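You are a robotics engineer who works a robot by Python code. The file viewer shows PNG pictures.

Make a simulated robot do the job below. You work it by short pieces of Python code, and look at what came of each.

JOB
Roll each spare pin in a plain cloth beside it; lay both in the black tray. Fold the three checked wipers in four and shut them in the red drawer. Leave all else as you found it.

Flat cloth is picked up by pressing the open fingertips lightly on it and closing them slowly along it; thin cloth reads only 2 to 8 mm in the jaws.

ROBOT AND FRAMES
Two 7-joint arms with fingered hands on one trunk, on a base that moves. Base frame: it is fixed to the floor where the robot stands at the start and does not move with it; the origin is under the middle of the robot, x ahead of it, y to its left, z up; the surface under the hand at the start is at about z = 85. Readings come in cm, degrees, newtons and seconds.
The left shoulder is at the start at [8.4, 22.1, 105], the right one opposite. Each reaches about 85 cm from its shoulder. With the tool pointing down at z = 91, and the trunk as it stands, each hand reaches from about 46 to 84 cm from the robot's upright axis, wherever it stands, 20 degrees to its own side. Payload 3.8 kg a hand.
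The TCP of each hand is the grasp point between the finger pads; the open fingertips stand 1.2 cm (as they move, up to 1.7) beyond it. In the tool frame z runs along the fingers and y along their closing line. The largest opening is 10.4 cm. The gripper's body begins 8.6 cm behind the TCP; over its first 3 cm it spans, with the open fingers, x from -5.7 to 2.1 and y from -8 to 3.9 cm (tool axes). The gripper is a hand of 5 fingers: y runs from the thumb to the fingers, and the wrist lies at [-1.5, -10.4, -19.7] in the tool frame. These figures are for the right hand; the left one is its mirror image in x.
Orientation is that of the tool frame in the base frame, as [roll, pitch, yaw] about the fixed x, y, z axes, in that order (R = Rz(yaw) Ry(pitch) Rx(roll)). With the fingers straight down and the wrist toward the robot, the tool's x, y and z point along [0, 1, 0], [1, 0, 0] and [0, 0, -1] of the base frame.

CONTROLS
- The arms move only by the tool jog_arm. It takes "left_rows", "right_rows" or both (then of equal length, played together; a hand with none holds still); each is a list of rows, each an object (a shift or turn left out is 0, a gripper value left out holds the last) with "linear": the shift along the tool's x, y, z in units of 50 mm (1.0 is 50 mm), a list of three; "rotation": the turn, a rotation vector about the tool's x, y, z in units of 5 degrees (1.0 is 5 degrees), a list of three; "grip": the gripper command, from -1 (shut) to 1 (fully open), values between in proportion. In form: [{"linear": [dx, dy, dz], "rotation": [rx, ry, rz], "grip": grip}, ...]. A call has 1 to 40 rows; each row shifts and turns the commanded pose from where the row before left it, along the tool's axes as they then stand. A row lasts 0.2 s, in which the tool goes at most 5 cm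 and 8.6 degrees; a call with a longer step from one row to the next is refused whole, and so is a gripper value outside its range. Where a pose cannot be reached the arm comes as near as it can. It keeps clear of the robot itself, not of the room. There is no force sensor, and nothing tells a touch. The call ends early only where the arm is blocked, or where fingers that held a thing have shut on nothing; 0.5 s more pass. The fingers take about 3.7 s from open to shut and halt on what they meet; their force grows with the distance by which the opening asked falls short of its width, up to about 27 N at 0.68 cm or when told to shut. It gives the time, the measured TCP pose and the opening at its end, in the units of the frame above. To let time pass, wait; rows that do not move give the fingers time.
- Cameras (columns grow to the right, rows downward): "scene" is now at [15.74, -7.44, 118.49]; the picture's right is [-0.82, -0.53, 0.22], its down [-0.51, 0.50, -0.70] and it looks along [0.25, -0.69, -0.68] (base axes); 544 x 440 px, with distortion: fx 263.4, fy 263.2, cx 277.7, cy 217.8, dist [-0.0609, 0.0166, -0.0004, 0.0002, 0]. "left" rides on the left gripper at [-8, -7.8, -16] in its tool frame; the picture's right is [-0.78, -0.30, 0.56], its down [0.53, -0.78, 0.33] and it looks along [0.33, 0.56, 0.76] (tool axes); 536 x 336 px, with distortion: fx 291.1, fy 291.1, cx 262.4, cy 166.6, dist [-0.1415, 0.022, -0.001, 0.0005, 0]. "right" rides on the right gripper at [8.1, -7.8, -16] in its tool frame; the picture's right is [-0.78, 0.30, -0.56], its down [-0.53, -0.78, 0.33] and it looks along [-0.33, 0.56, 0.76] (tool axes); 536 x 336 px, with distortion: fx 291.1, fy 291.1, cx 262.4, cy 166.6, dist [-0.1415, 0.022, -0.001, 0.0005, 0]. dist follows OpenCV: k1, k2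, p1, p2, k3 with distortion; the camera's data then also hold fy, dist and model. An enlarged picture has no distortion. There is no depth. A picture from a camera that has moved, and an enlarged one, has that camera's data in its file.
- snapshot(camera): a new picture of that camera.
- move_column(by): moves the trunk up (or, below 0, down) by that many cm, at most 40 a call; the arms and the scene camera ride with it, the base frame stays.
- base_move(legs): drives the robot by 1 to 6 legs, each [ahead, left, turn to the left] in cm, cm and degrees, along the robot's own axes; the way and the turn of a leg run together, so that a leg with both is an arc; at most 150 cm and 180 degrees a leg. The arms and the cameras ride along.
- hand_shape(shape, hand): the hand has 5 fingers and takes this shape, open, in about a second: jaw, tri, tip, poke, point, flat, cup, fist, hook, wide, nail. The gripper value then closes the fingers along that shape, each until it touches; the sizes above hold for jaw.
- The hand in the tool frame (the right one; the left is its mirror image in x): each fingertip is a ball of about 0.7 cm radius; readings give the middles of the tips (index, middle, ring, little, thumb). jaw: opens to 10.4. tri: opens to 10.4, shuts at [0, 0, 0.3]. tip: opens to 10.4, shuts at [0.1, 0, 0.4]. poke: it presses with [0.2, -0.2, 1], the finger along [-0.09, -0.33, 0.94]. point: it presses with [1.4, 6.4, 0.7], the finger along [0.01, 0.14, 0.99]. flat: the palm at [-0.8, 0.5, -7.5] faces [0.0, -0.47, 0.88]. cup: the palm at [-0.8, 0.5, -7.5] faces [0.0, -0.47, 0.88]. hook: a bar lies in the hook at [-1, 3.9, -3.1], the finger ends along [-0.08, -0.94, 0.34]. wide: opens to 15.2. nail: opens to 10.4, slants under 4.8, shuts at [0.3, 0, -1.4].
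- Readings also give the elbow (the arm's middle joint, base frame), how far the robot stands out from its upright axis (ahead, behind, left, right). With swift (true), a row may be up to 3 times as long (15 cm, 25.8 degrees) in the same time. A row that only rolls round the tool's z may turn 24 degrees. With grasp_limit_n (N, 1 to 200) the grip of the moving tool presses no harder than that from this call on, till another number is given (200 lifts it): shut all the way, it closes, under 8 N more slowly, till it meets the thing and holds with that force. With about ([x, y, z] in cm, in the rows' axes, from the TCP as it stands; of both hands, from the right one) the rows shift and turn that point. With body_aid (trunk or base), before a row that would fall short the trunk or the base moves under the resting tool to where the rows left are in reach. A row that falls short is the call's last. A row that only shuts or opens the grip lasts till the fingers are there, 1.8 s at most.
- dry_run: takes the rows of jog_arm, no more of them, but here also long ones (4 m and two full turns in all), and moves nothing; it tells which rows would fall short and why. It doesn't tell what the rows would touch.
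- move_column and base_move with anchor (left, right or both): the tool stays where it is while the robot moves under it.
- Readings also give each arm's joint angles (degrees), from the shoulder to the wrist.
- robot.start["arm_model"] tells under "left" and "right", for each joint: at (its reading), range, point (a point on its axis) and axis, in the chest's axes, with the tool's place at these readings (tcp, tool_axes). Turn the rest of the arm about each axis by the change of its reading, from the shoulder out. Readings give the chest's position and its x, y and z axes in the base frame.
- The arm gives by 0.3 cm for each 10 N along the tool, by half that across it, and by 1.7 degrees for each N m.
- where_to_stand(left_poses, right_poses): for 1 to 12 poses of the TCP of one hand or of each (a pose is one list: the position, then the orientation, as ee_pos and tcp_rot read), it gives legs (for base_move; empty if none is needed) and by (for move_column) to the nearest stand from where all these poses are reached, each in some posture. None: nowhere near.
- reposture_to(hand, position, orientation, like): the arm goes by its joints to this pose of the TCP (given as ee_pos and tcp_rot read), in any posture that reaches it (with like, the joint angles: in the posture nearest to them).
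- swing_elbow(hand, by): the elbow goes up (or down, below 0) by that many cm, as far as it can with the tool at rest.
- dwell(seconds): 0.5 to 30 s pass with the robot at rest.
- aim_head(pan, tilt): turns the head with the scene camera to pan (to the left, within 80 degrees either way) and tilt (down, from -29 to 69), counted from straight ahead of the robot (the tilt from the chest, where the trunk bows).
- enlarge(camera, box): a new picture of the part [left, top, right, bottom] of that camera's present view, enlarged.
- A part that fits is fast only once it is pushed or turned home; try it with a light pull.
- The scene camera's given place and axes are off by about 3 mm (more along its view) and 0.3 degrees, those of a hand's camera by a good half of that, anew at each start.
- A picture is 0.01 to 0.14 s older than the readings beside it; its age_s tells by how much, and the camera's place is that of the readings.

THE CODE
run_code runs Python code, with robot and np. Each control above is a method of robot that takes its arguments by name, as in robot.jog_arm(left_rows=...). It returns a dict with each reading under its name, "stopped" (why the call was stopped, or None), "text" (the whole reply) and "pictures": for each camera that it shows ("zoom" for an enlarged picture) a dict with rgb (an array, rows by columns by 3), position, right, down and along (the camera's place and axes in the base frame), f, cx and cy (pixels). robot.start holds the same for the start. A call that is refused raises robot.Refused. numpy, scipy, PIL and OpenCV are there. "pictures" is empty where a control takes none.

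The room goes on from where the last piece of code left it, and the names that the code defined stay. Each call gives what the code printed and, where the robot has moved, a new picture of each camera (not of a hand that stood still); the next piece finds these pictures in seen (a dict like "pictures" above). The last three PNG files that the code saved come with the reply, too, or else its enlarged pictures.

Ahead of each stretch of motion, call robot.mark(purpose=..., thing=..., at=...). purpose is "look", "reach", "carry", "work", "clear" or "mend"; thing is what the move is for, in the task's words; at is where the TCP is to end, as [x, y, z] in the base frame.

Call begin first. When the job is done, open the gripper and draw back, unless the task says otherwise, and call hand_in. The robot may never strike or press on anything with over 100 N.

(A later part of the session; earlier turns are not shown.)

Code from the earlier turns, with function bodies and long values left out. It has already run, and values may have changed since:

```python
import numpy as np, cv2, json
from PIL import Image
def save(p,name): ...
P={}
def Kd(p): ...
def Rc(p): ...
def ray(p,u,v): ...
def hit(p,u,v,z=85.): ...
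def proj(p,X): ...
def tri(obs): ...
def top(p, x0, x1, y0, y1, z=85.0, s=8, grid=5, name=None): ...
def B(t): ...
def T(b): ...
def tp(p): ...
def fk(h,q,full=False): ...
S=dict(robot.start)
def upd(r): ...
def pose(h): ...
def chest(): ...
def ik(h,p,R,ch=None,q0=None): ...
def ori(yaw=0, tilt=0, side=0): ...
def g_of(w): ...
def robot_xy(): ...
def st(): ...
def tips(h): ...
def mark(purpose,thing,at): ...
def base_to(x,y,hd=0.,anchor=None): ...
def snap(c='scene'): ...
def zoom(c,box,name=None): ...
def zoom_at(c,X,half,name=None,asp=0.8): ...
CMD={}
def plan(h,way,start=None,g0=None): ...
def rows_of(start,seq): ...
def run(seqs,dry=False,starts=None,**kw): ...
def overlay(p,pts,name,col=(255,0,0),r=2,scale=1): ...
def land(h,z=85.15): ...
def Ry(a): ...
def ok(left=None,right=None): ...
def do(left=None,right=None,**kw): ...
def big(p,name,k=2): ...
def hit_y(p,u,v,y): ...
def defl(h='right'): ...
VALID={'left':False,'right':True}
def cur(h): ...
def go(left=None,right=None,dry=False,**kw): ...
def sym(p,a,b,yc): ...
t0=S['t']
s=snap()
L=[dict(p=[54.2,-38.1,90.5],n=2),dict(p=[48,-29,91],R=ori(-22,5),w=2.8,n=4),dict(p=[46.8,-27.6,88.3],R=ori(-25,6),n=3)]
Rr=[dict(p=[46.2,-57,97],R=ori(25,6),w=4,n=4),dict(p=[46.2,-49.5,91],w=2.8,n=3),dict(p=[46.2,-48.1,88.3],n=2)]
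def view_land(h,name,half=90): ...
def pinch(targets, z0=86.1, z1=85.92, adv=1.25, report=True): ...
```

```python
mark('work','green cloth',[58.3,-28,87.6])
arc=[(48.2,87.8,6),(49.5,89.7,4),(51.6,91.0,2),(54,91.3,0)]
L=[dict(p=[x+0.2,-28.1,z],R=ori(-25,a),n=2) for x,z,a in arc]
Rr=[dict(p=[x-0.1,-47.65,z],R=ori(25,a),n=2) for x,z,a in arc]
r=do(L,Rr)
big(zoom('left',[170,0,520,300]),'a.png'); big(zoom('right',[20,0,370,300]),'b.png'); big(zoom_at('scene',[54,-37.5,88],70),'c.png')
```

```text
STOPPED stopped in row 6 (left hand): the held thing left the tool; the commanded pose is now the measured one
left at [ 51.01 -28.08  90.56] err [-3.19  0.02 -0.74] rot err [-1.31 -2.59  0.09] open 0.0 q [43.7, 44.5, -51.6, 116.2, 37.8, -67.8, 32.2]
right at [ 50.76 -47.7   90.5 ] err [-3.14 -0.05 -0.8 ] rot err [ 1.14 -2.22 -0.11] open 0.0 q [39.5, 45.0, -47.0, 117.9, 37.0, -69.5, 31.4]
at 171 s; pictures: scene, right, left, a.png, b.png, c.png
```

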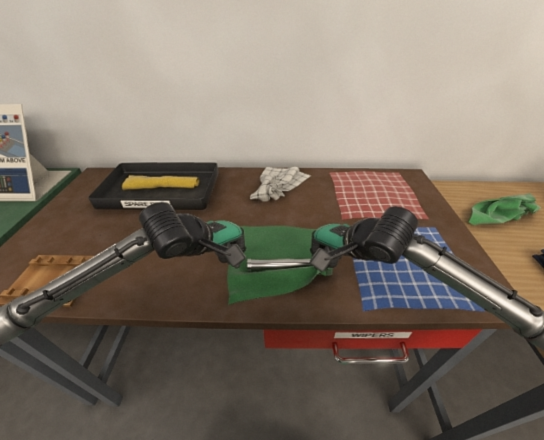

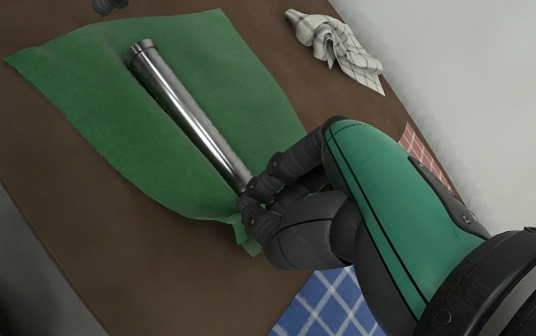

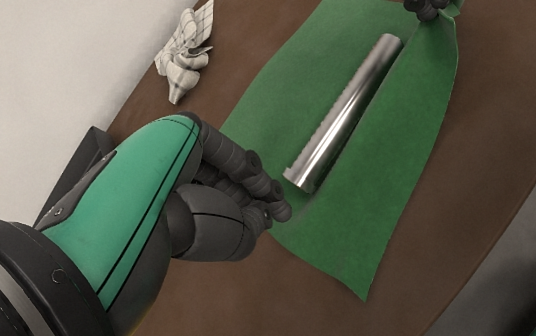

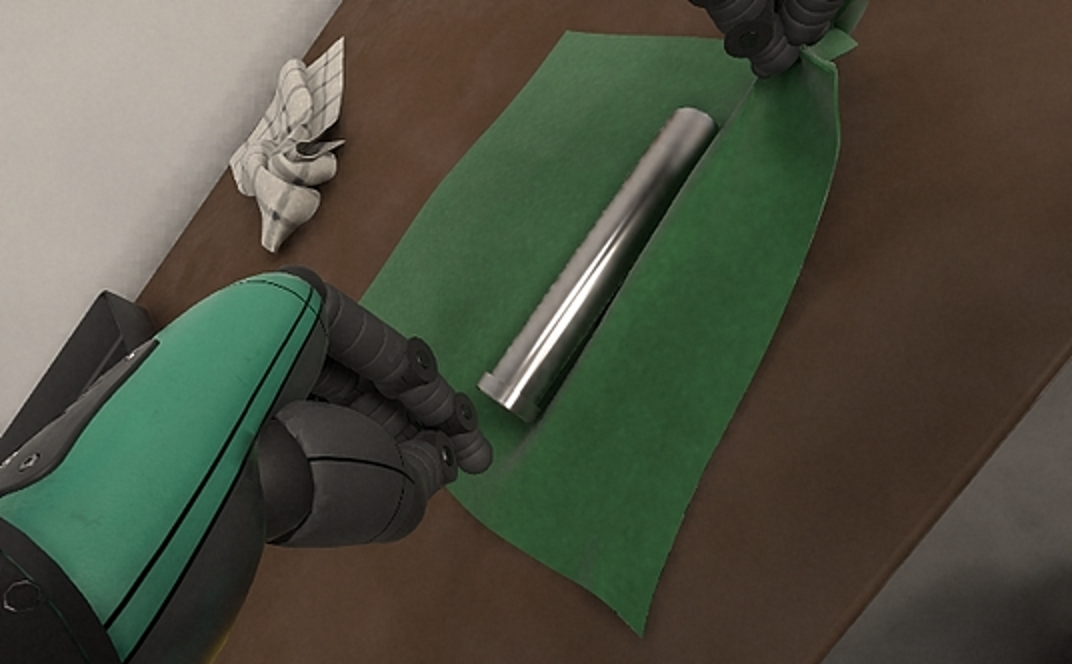

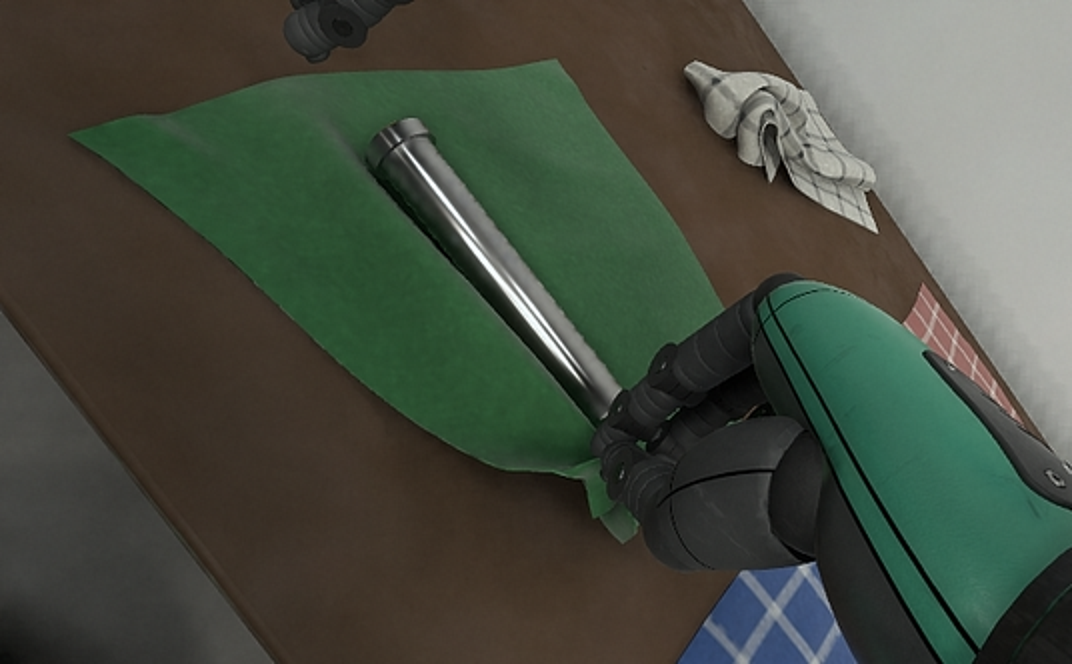

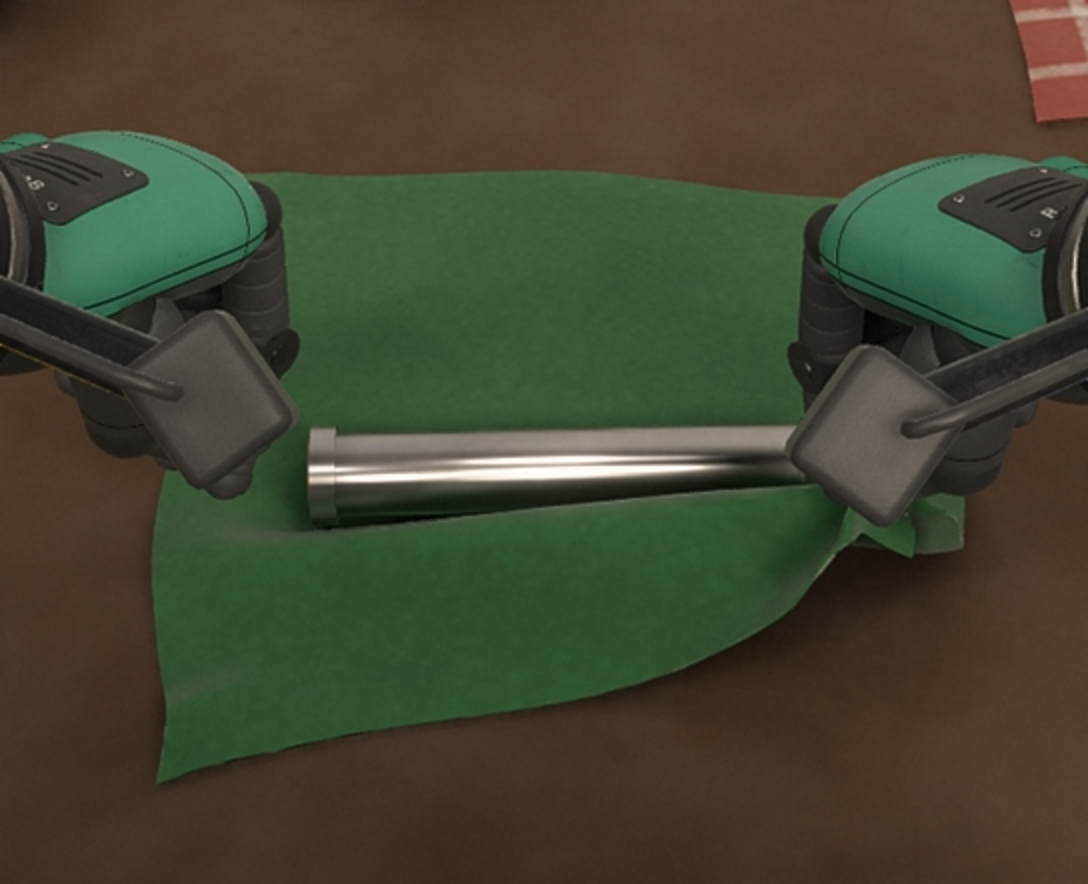

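```python
l=snap('left'); c=hit(l,366.5,301,85.1); print(c)
top(l,40,60,-42,-20,z=85.1,s=30,grid=1,name='c.png')
def dirv(yaw): return np.array([np.cos(np.radians(yaw)),np.sin(np.radians(yaw))])
def pinch(targets,w0=3.8,z0=86.0,z1=85.9,t0=2.5,t1=5.5,wend=0.1,adv=None,down=True):
    # targets: {hand:(x,y,yaw)} TCP over the spot, open w0; fingers stay, thumb sweeps toward them
    if down:
        way={h:[dict(p=[x,y,z0+0.8],R=ori(a,t0),w=w0,v=1.5),dict(p=[x,y,z0],n=2)] for h,(x,y,a) in targets.items()}
        do(way.get('left'),way.get('right'))
        for h in targets: print(h,'tip z',tips(h)[:,2])
    way={}; n=int((w0-wend)/0.45)
    for h,(x,y,a) in targets.items():
        d=dirv(a)*((w0/2-0.2) if adv is None else adv)
        way[h]=[dict(p=[x+d[0],y+d[1],z1],R=ori(a,t1),w=wend,n=n),dict(n=2)]
    do(way.get('left'),way.get('right'))
    for h in targets: print(h,S[h+'_fingertips'])
mark('mend','green cloth',[c[0]+3.3,c[1]-2.3,86])
th=c[:2]+[0.9,-1.1]; t=th+2.65*dirv(-25)
r=do(left=[dict(p=[t[0],t[1],88.3],R=ori(-25,2.5),w=3.8,n=7)])
view_land('left','a.png')
```

```text
[ 44.21 -27.51  85.1 ]
left at [ 47.47 -29.74  88.25] err [-0.05 -0.01 -0.05] rot err [-0.22 -0.01  0.09] open 3.82 q [39.2, 44.6, -53.8, 121.0, 31.6, -68.2, 37.0]
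at 173 s; pictures: scene, left, c.png, a.png
```

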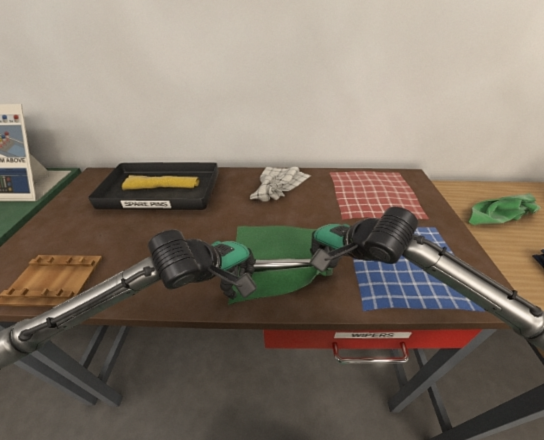

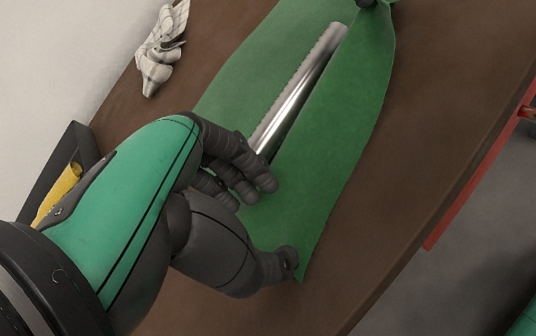

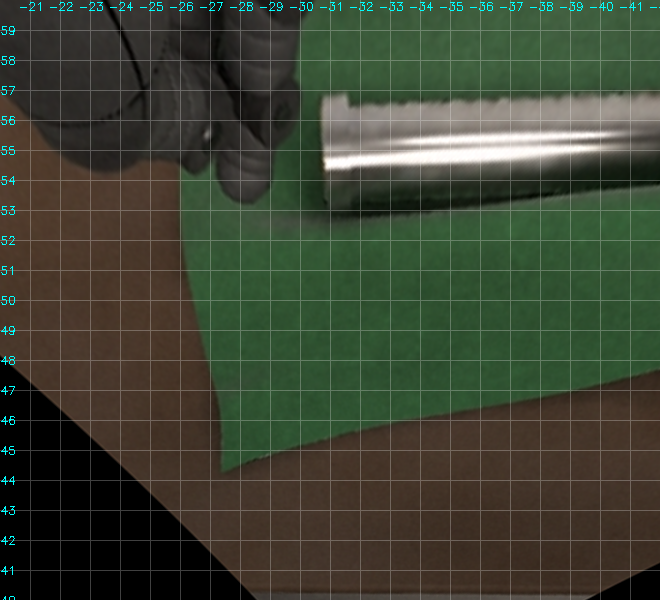

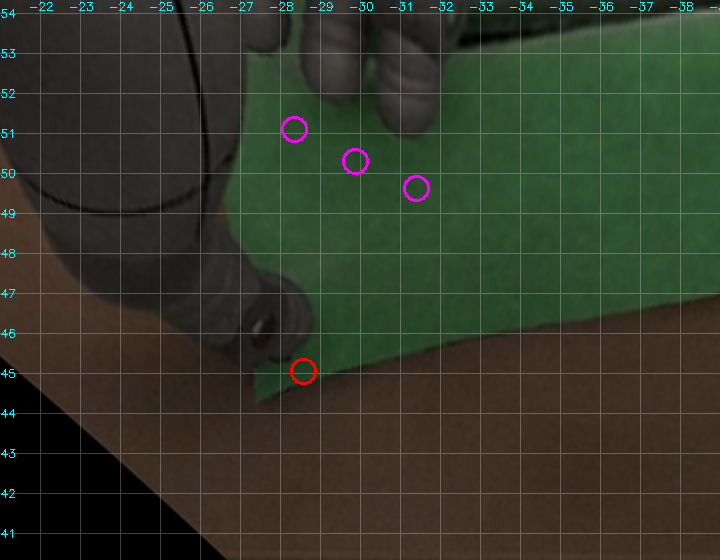

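```python
pinch({'left':(47.9,-29.2,-18)})
big(zoom('left',[170,130,350,300]),'a.png')
```

```text
left at [ 47.87 -29.18  86.26] err [-0.03  0.02  0.26] rot err [-0.32 -0.   -0.01] open 3.89 q [36.6, 42.9, -54.3, 119.3, 24.8, -69.4, 43.6]
left tip z [86.07 86.   86.4  87.57 85.87]
left at [ 49.48 -29.6   86.13] err [-0.04  0.13  0.23] rot err [ 0.03 -0.22 -0.01] open 0.0 q [36.5, 41.7, -54.4, 117.3, 21.6, -66.4, 43.7]
left [[-0.57, 1.07, 0.54], [1.1, 0.36, 0.37], [2.88, -0.04, 0.09], [4.26, 0.18, -1.18], [0.05, 0.22, 0.09]]
at 177 s; pictures: scene, left, a.png
```

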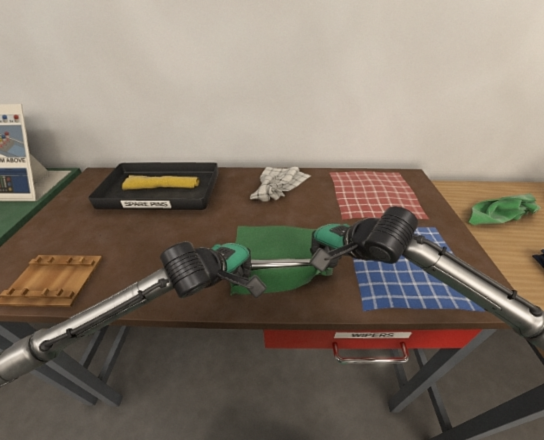

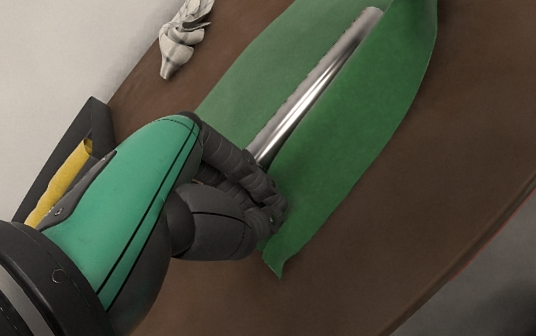

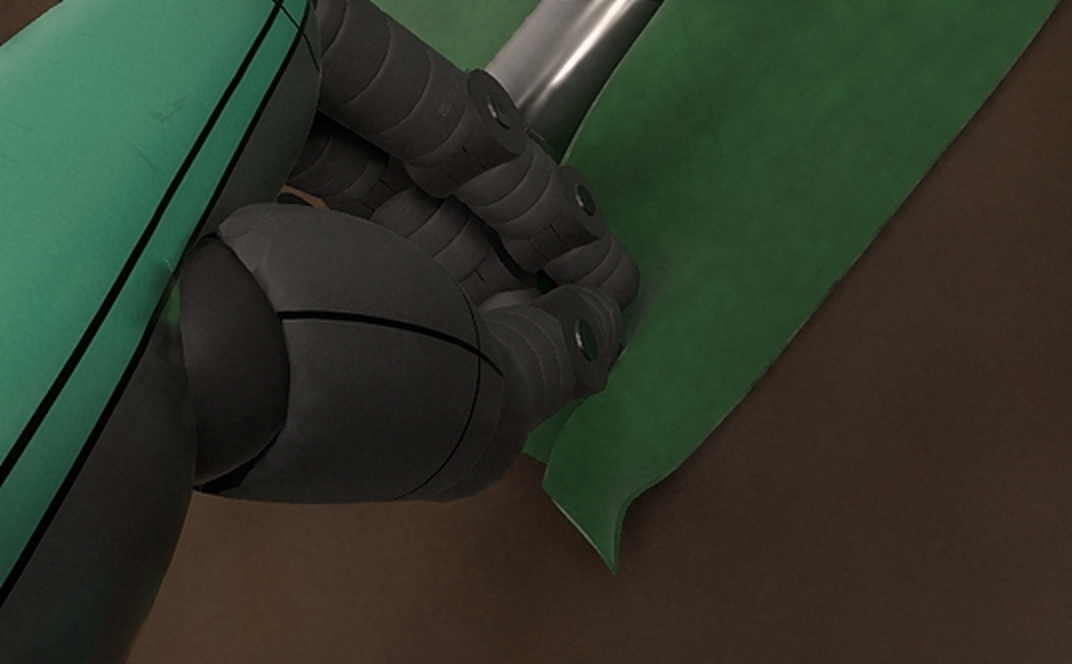

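```python
r=do(left=[dict(p=[49.0,-29.4,87.6],R=ori(-18,5),w=1.0,n=2),dict(p=[48.6,-29.4,88.3],R=ori(-18,6),w=3.4,n=5)])
print(S['left_fingertips'])
view_land('left','a.png'); big(zoom('left',[170,130,350,300]),'b.png')
```

```text
left at [ 48.52 -29.33  88.35] err [-0.08  0.07  0.05] rot err [-0.06 -0.19 -0.01] open 3.17 q [36.6, 43.5, -52.9, 121.6, 23.0, -69.1, 44.2]
[[-0.57, 2.38, 0.41], [1.2, 2.41, 0.34], [2.78, 2.48, 0.01], [4.29, 2.7, -1.31], [0.04, -2.45, 0.28]]
at 181 s; pictures: scene, left, a.png, b.png
```

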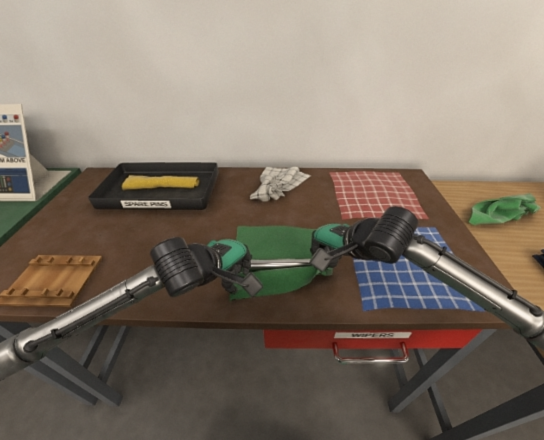

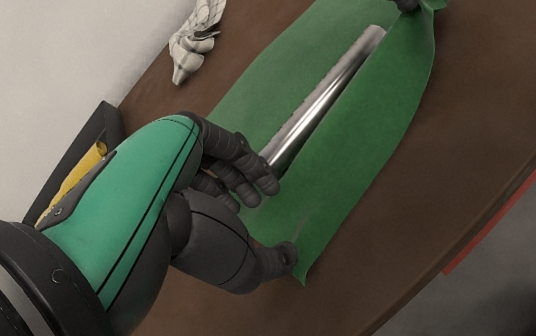

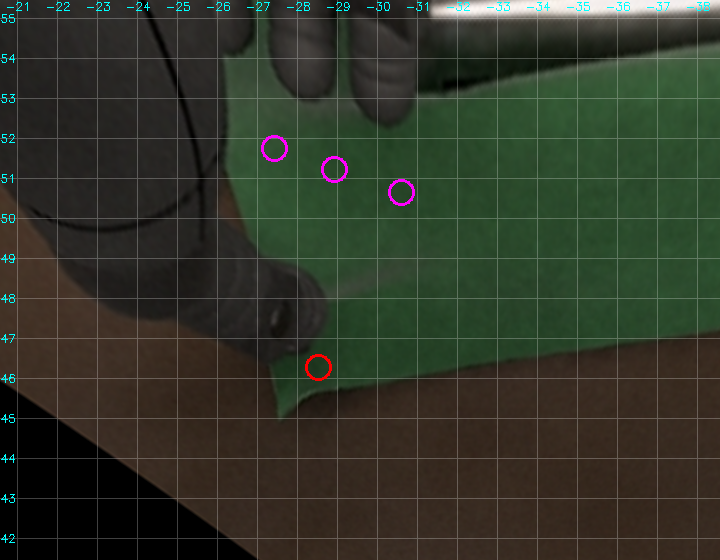

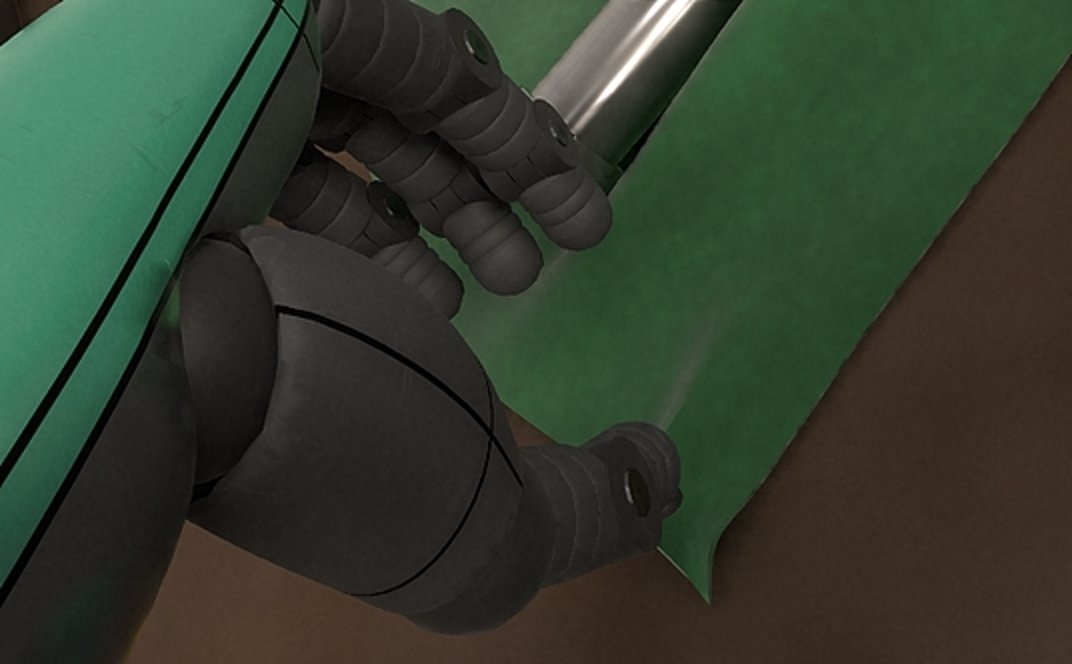

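```python
def close_way(x,y,a,w0,w1,za,zb,ta,tb,adv=None,step=0.34):
    n=max(1,int(round((w0-w1)/step-0.3))); d=dirv(a)*((w0-w1)/2 if adv is None else adv); way=[]
    for i in range(1,n+1):
        s=i/n
        way.append(dict(p=[x+d[0]*s,y+d[1]*s,za+(zb-za)*s],R=ori(a,ta+(tb-ta)*s),w=w0+(w1-w0)*s,n=2,now=True))
    return way
r=do(left=[dict(p=[48.5,-29.4,86.8],R=ori(-18,5),n=1),dict(p=[48.5,-29.4,86.15],n=2)]); print(tips('left')[:,2])
r=do(left=close_way(48.5,-29.4,-18,3.4,1.7,86.15,86.05,5,7)); print(S['left_fingertips'],tips('left')[:,2])
big(zoom('left',[190,150,350,300]),'a.png')
```

```text
left at [ 48.47 -29.35  86.43] err [-0.03  0.05  0.28] rot err [-0.22 -0.03 -0.01] open 3.35 q [35.5, 42.9, -53.7, 119.4, 22.3, -67.4, 44.0]
[86.24 86.3  86.63 87.96 85.86]
left at [ 49.15 -29.64  86.4 ] err [-0.16  0.02  0.35] rot err [ 0.29 -0.09 -0.21] open 1.55 q [35.2, 42.2, -54.0, 118.7, 20.0, -65.8, 44.2]
[[-0.54, 1.55, 0.37], [1.09, 1.5, 0.44], [2.79, 1.62, -0.02], [4.34, 1.81, -1.17], [-0.07, -1.75, 0.28]] [86.22 86.15 86.63 87.8  85.91]
at 184 s; pictures: scene, left, a.png
```

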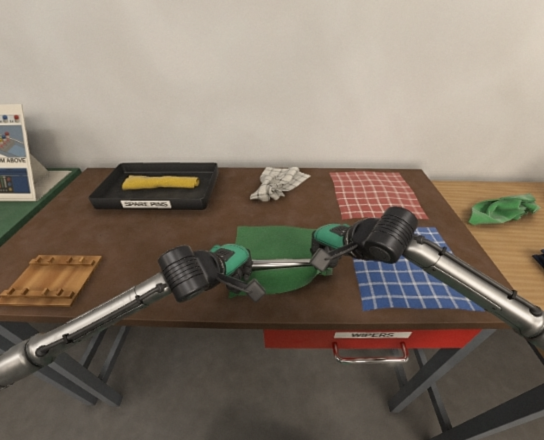

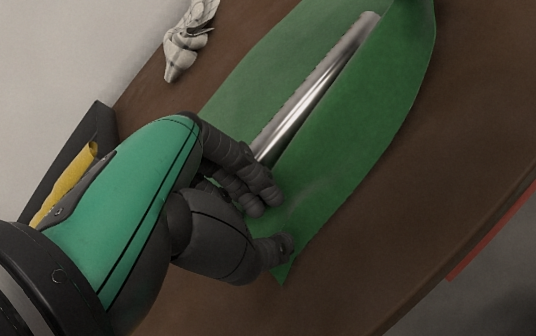

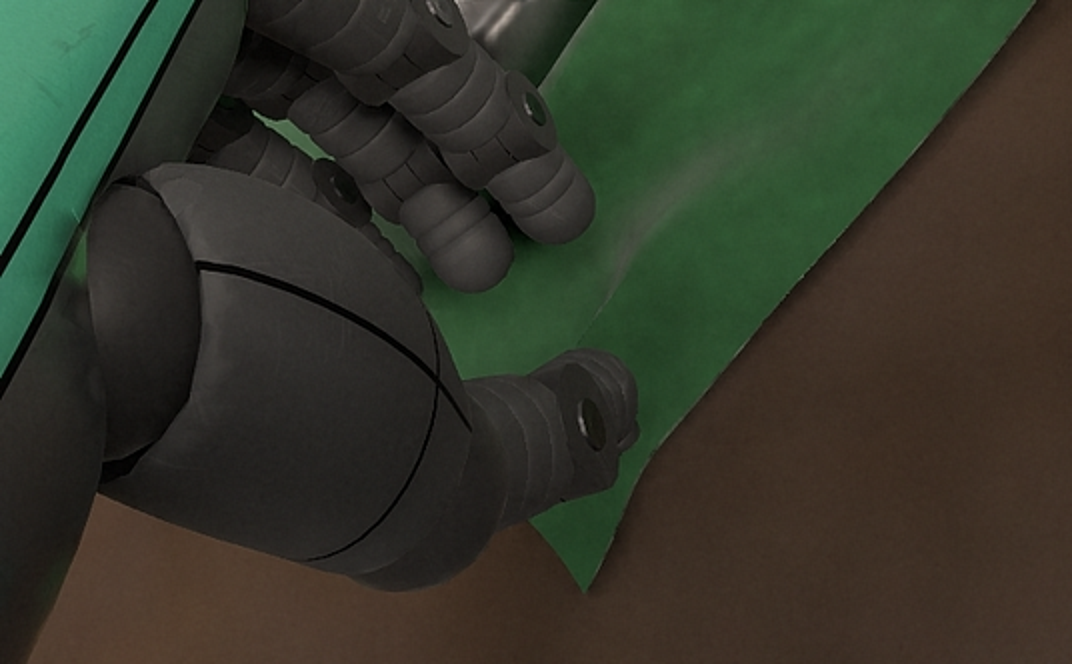

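```python
x,y=CMD['left'][0][:2]
r=do(left=[dict(p=[x,y,86.0],R=ori(-18,4),n=2)]+close_way(x,y,-18,1.7,0.05,86.0,85.92,4,9,step=0.4)+[dict(n=1)]); print(S['left_fingertips'],tips('left')[:,2])
big(zoom('left',[190,150,350,300]),'a.png')
```

```text
left at [ 50.08 -29.9   86.24] err [-0.02  0.01  0.32] rot err [ 0.16 -0.47 -0.01] open 0.0 q [35.3, 42.1, -54.9, 117.6, 17.3, -63.1, 45.7]
[[-0.68, 0.51, 0.57], [1.15, 0.33, 0.5], [2.82, 0.05, -0.07], [4.26, 0.27, -1.19], [0.11, -0.02, 0.31]] [85.76 85.81 86.33 87.48 85.93]
at 186 s; pictures: scene, left, a.png
```

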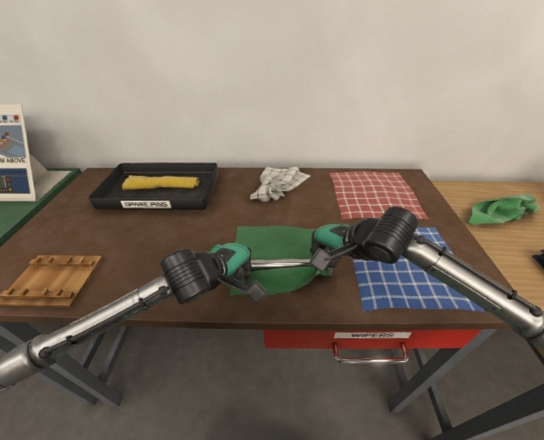

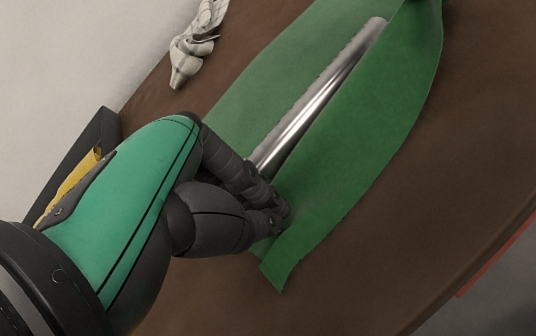

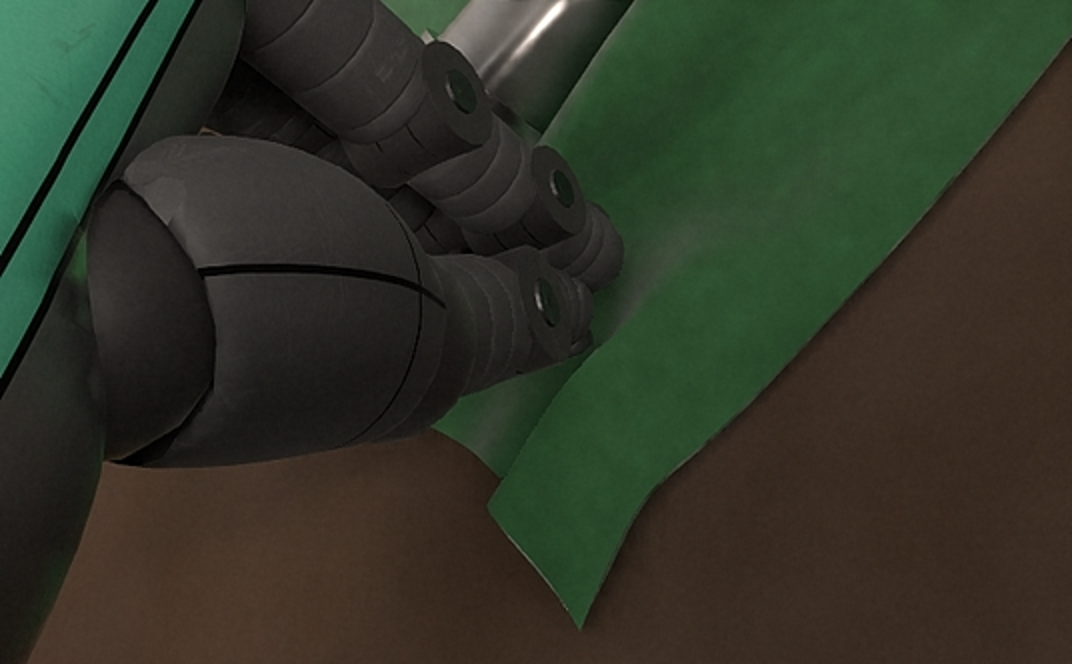

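```python
r=do(left=[dict(p=[49.8,-29.8,88],R=ori(-25,7),w=0.8,n=2),dict(p=[47.8,-30.6,88.6],R=ori(-80,6),w=3.4,n=8)])
view_land('left','a.png'); big(zoom('left',[170,130,350,300]),'b.png')
```

```text
left at [ 47.71 -30.59  88.66] err [-0.09  0.01  0.06] rot err [ 0.02 -0.1  -0.21] open 3.17 q [50.7, 45.5, -57.4, 101.7, 87.8, -59.4, -41.2]
at 191 s; pictures: scene, left, a.png, b.png
```

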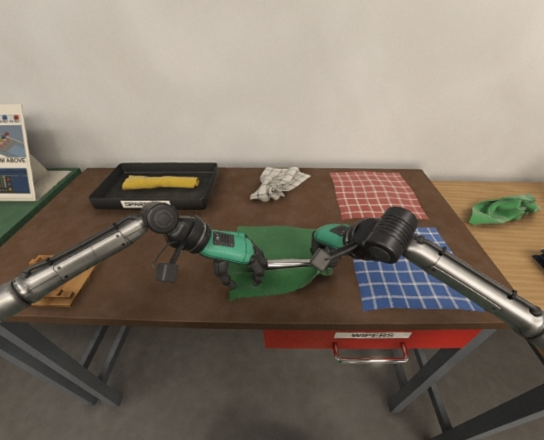

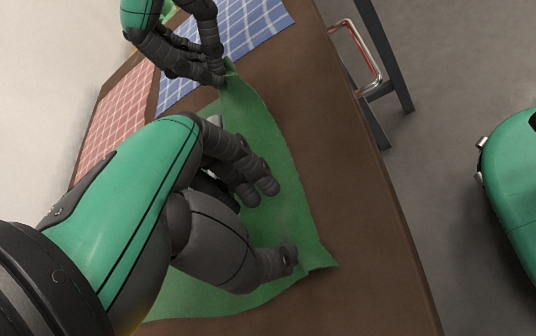

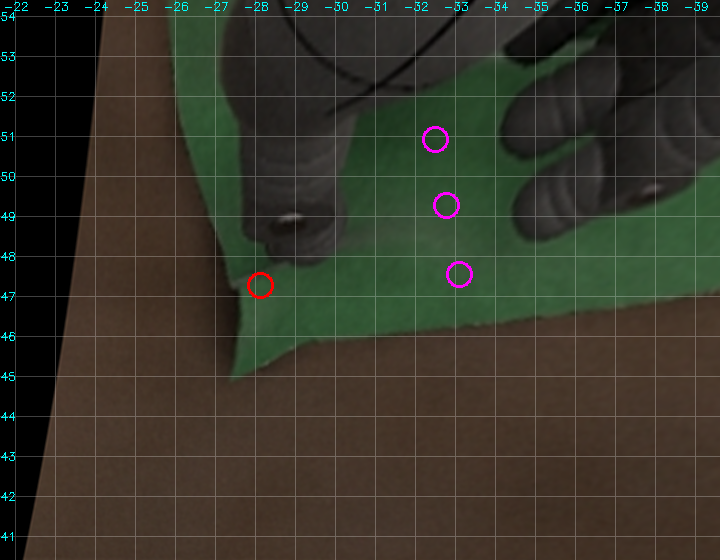

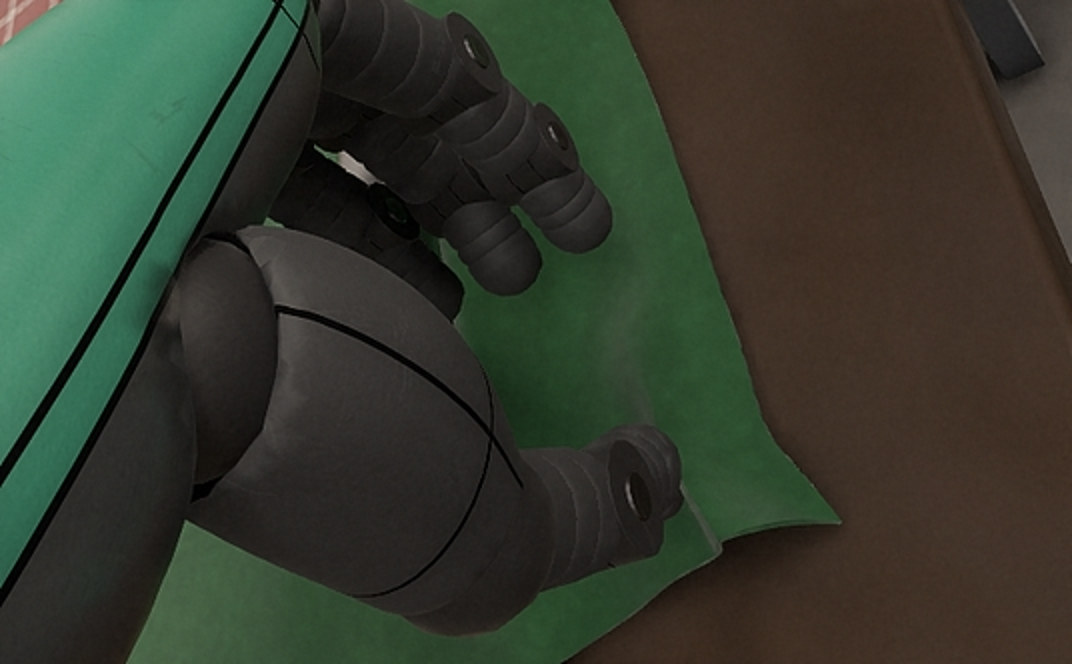

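```python
x,y,a=47.3,-30.7,-84
r=do(left=[dict(p=[x,y,86.9],R=ori(a,5.5),n=2),dict(p=[x,y,86.2],n=2)]); print(tips('left')[:,2])
d=dirv(a)*1.5
r=do(left=[dict(p=[x+d[0],y+d[1],86.0],R=ori(a,7),w=0,n=9),dict(n=2)],grasp_limit_n=10); print(S['left_fingertips'],tips('left')[:,2])
big(zoom('left',[190,150,350,300]),'a.png')
```

```text
left at [ 47.23 -30.69  86.39] err [-0.07  0.01  0.19] rot err [ 0.21 -0.08 -0.01] open 3.2 q [50.8, 44.4, -59.8, 99.0, 89.3, -59.3, -46.8]
[86.2  86.23 86.62 87.95 85.86]
left at [ 47.39 -32.09  86.08] err [-0.06  0.1   0.08] rot err [-0.09 -0.11 -0.01] open 0.65 q [50.1, 42.6, -59.7, 97.9, 89.4, -57.9, -47.3]
[[-0.61, 0.92, 0.38], [1.09, 0.97, 0.23], [2.8, 0.69, 0.04], [4.32, 0.75, -1.2], [-0.11, -0.57, 0.0]] [85.82 85.97 86.13 87.37 86.01]
at 195 s; pictures: scene, left, a.png
```

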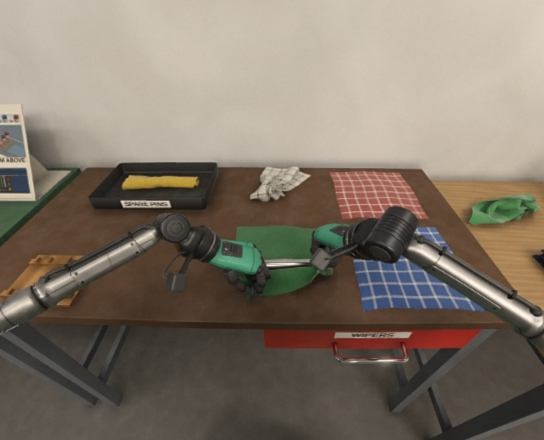

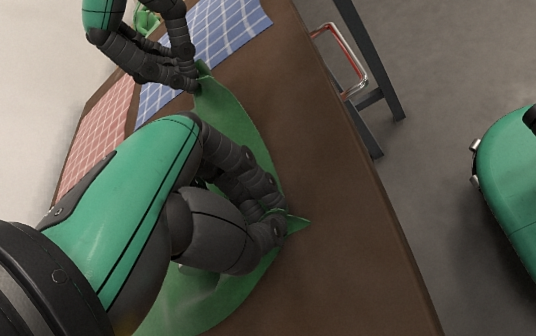

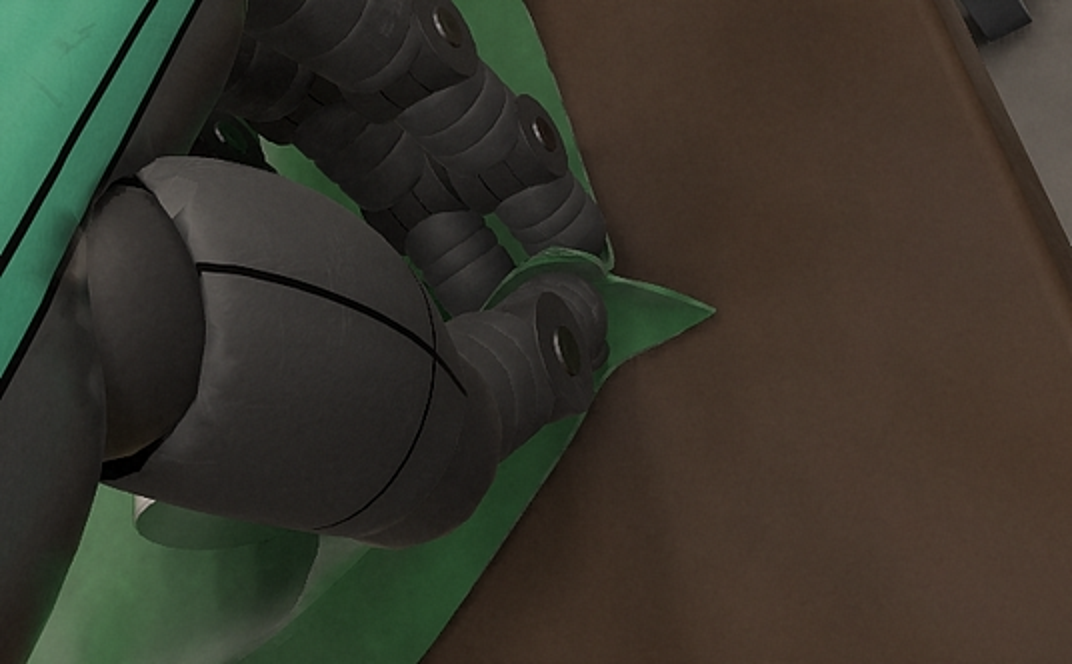

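```python
mark('work','green cloth',[59,-29,88])
r=do(left=[dict(p=[47.8,-31.5,88],R=ori(-75,4),n=3),dict(p=[50.0,-29.6,90.8],R=ori(-30,0),n=7)])
L=[dict(p=[52.6,-29.2,92],R=ori(-25,-3),n=2),dict(p=[55.5,-29.0,91.8],R=ori(-25,-8),n=2),dict(p=[58.2,-29.0,90.3],R=ori(-25,-14),n=2),dict(p=[59.8,-29.0,88.4],R=ori(-25,-20),n=2)]
Rr=[dict(p=[53.0,-47.7,91.3],R=ori(25,-3),n=2),dict(p=[55.8,-47.7,91.0],R=ori(25,-8),n=2),dict(p=[58.3,-47.7,89.8],R=ori(25,-14),n=2),dict(p=[59.8,-47.7,88.2],R=ori(25,-20),n=2)]
r=do(L,Rr)
big(zoom('left',[170,0,520,300]),'a.png'); big(zoom('right',[20,0,370,300]),'b.png'); big(zoom_at('scene',[56,-37.5,88],70),'c.png')
```

```text
left at [ 49.97 -29.58  90.8 ] err [-0.03  0.02  0.  ] rot err [-0.1  -0.17  0.19] open 0.68 q [51.7, 45.2, -59.4, 115.3, 44.0, -67.1, 31.3]
left at [ 59.68 -29.14  88.57] err [-0.12 -0.14  0.17] rot err [-0.09  0.04 -0.11] open 0.65 q [66.7, 20.9, -61.4, 70.1, 55.1, -79.8, 15.0]
right at [ 59.8  -47.68  88.26] err [-0.    0.02  0.06] rot err [0.14 0.18 0.09] open 0.0 q [60.8, 21.9, -52.2, 72.5, 49.2, -83.4, 12.2]
at 200 s; pictures: scene, right, left, a.png, b.png, c.png
```

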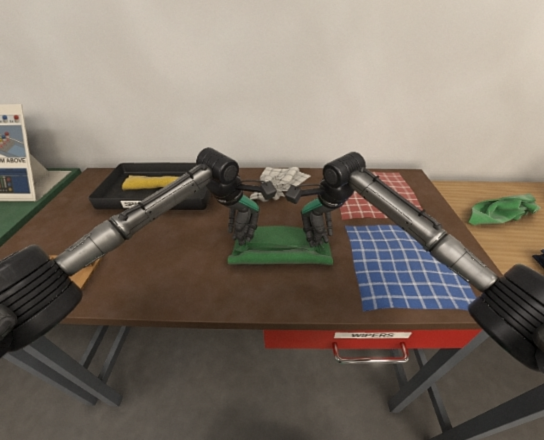

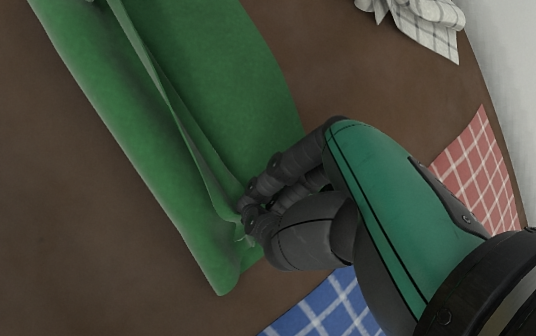

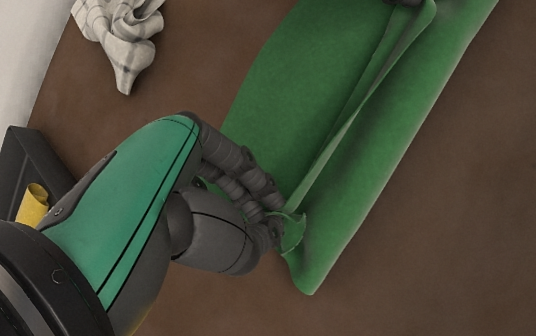

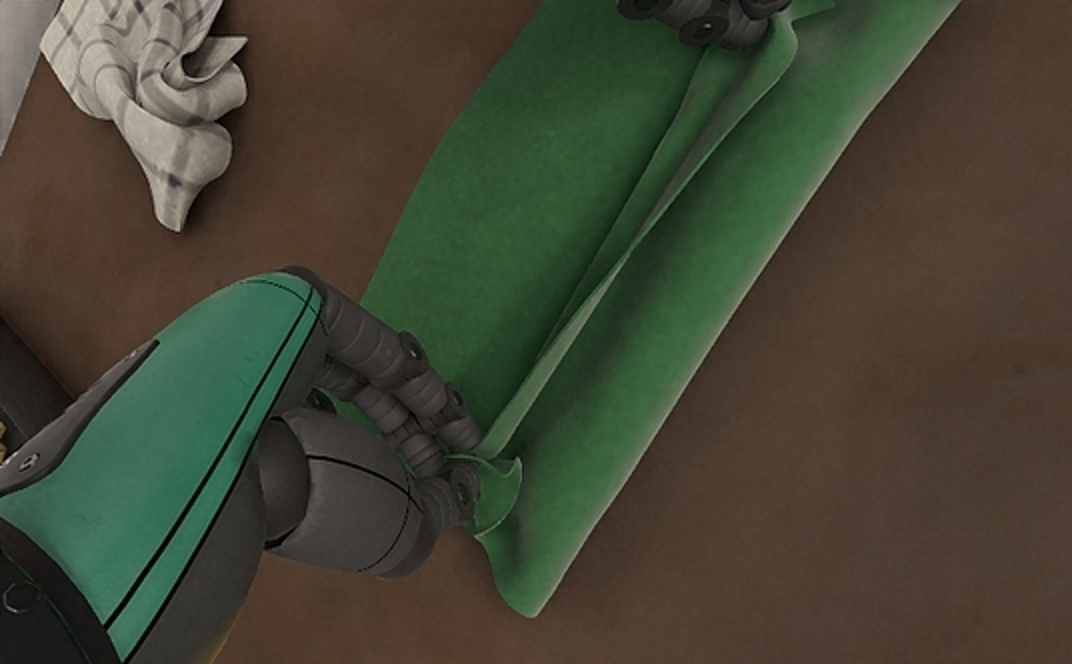

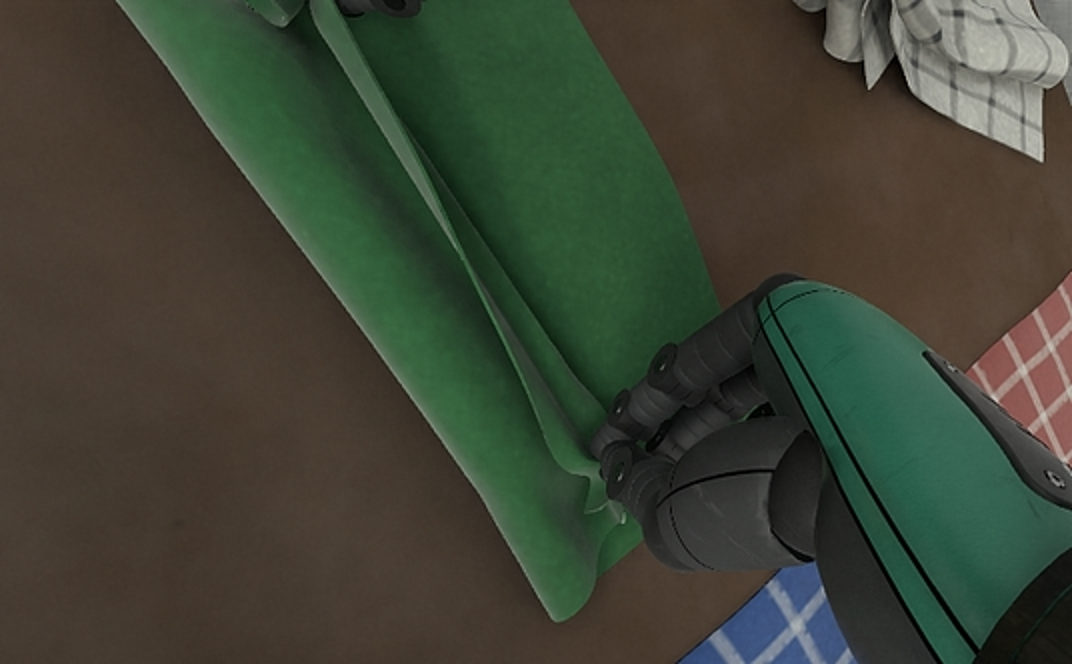

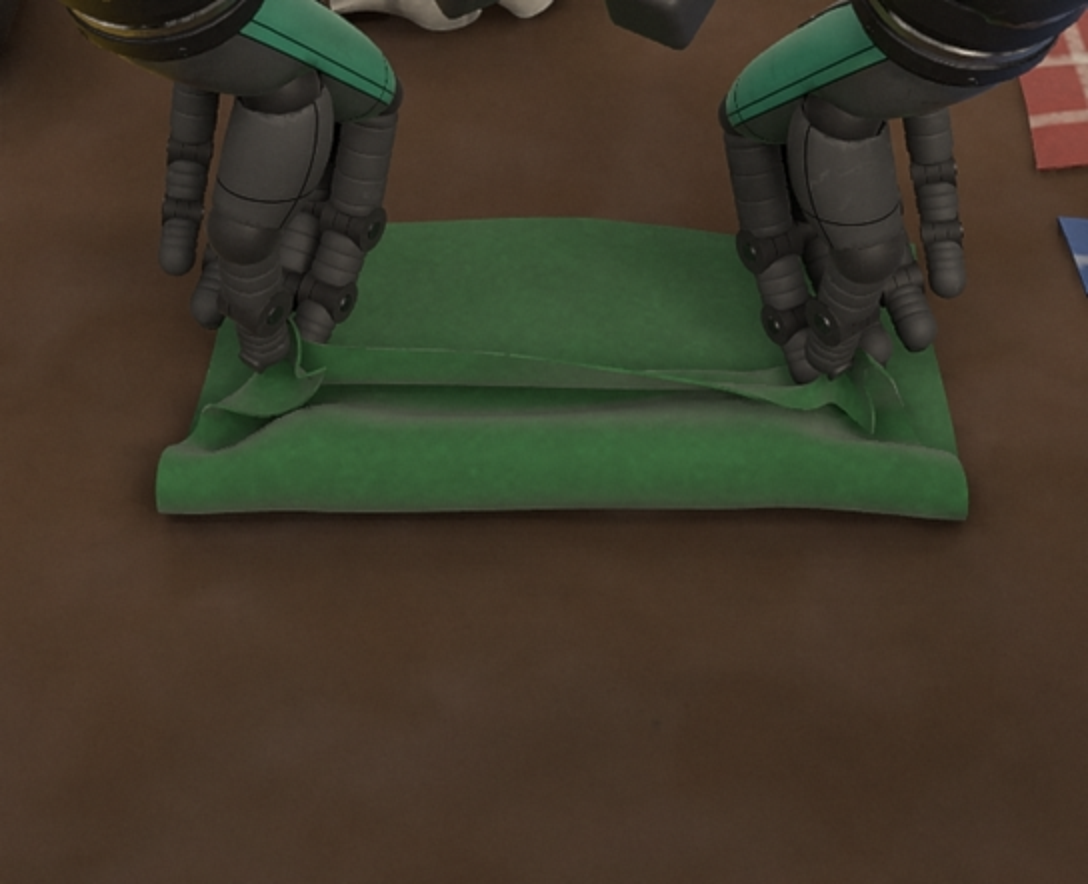

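```python
mark('clear','green cloth',[56,-18,99])
r=do([dict(w=2.2,n=4)],[dict(w=2.2,n=4)],grasp_limit_n=200)
mark('reach','spare pin in green cloth',[48.5,-38,81])
L=[dict(p=[60.5,-28.5,92.5],R=ori(-25,-15),w=3,n=2),dict(p=[58,-14,97],R=ori(-45,5),w=6.5,n=6)]
Rr=[dict(p=[60.5,-48,92.5],R=ori(25,-15),w=3,n=2),dict(p=[54,-44,96],R=ori(15,8),w=7,n=5),dict(p=[47,-38,94],R=ori(0,30),w=10.4,n=5)]
r=do(L,Rr)
r=upd(robot.hand_shape(shape='flat',hand='right')); CMD['right_g']=1.0
zr=zoom('right',[60,60,380,300]); big(zr,'a.png')
zl=zoom('left',[200,0,520,200]); big(zl,'b.png')
top(zl,44,74,-54,-20,z=86.3,s=20,grid=2,name='c.png')
```

```text
left at [ 59.72 -28.95  88.41] err [-0.08  0.05  0.01] rot err [-0.09  0.04 -0.11] open 2.12 q [66.5, 21.2, -61.3, 70.1, 55.1, -79.7, 14.8]
right at [ 59.82 -47.8   88.17] err [ 0.02 -0.1  -0.03] rot err [-0.13  0.05  0.09] open 2.05 q [60.7, 22.0, -52.3, 72.6, 49.1, -83.3, 12.2]
left at [ 57.87 -13.93  97.02] err [-0.13  0.07  0.02] rot err [ 0.14 -0.14  0.09] open 6.55 q [53.0, 55.6, -42.6, 94.4, 82.2, -62.1, -20.9]
right at [ 47.04 -38.03  93.99] err [ 0.04 -0.03 -0.01] rot err [-0.2  -0.2  -0.01] open 9.65 q [36.0, 27.4, -68.5, 126.1, -24.4, -89.1, 70.1]
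at 205 s; pictures: scene, right, left, a.png, b.png, c.png
```

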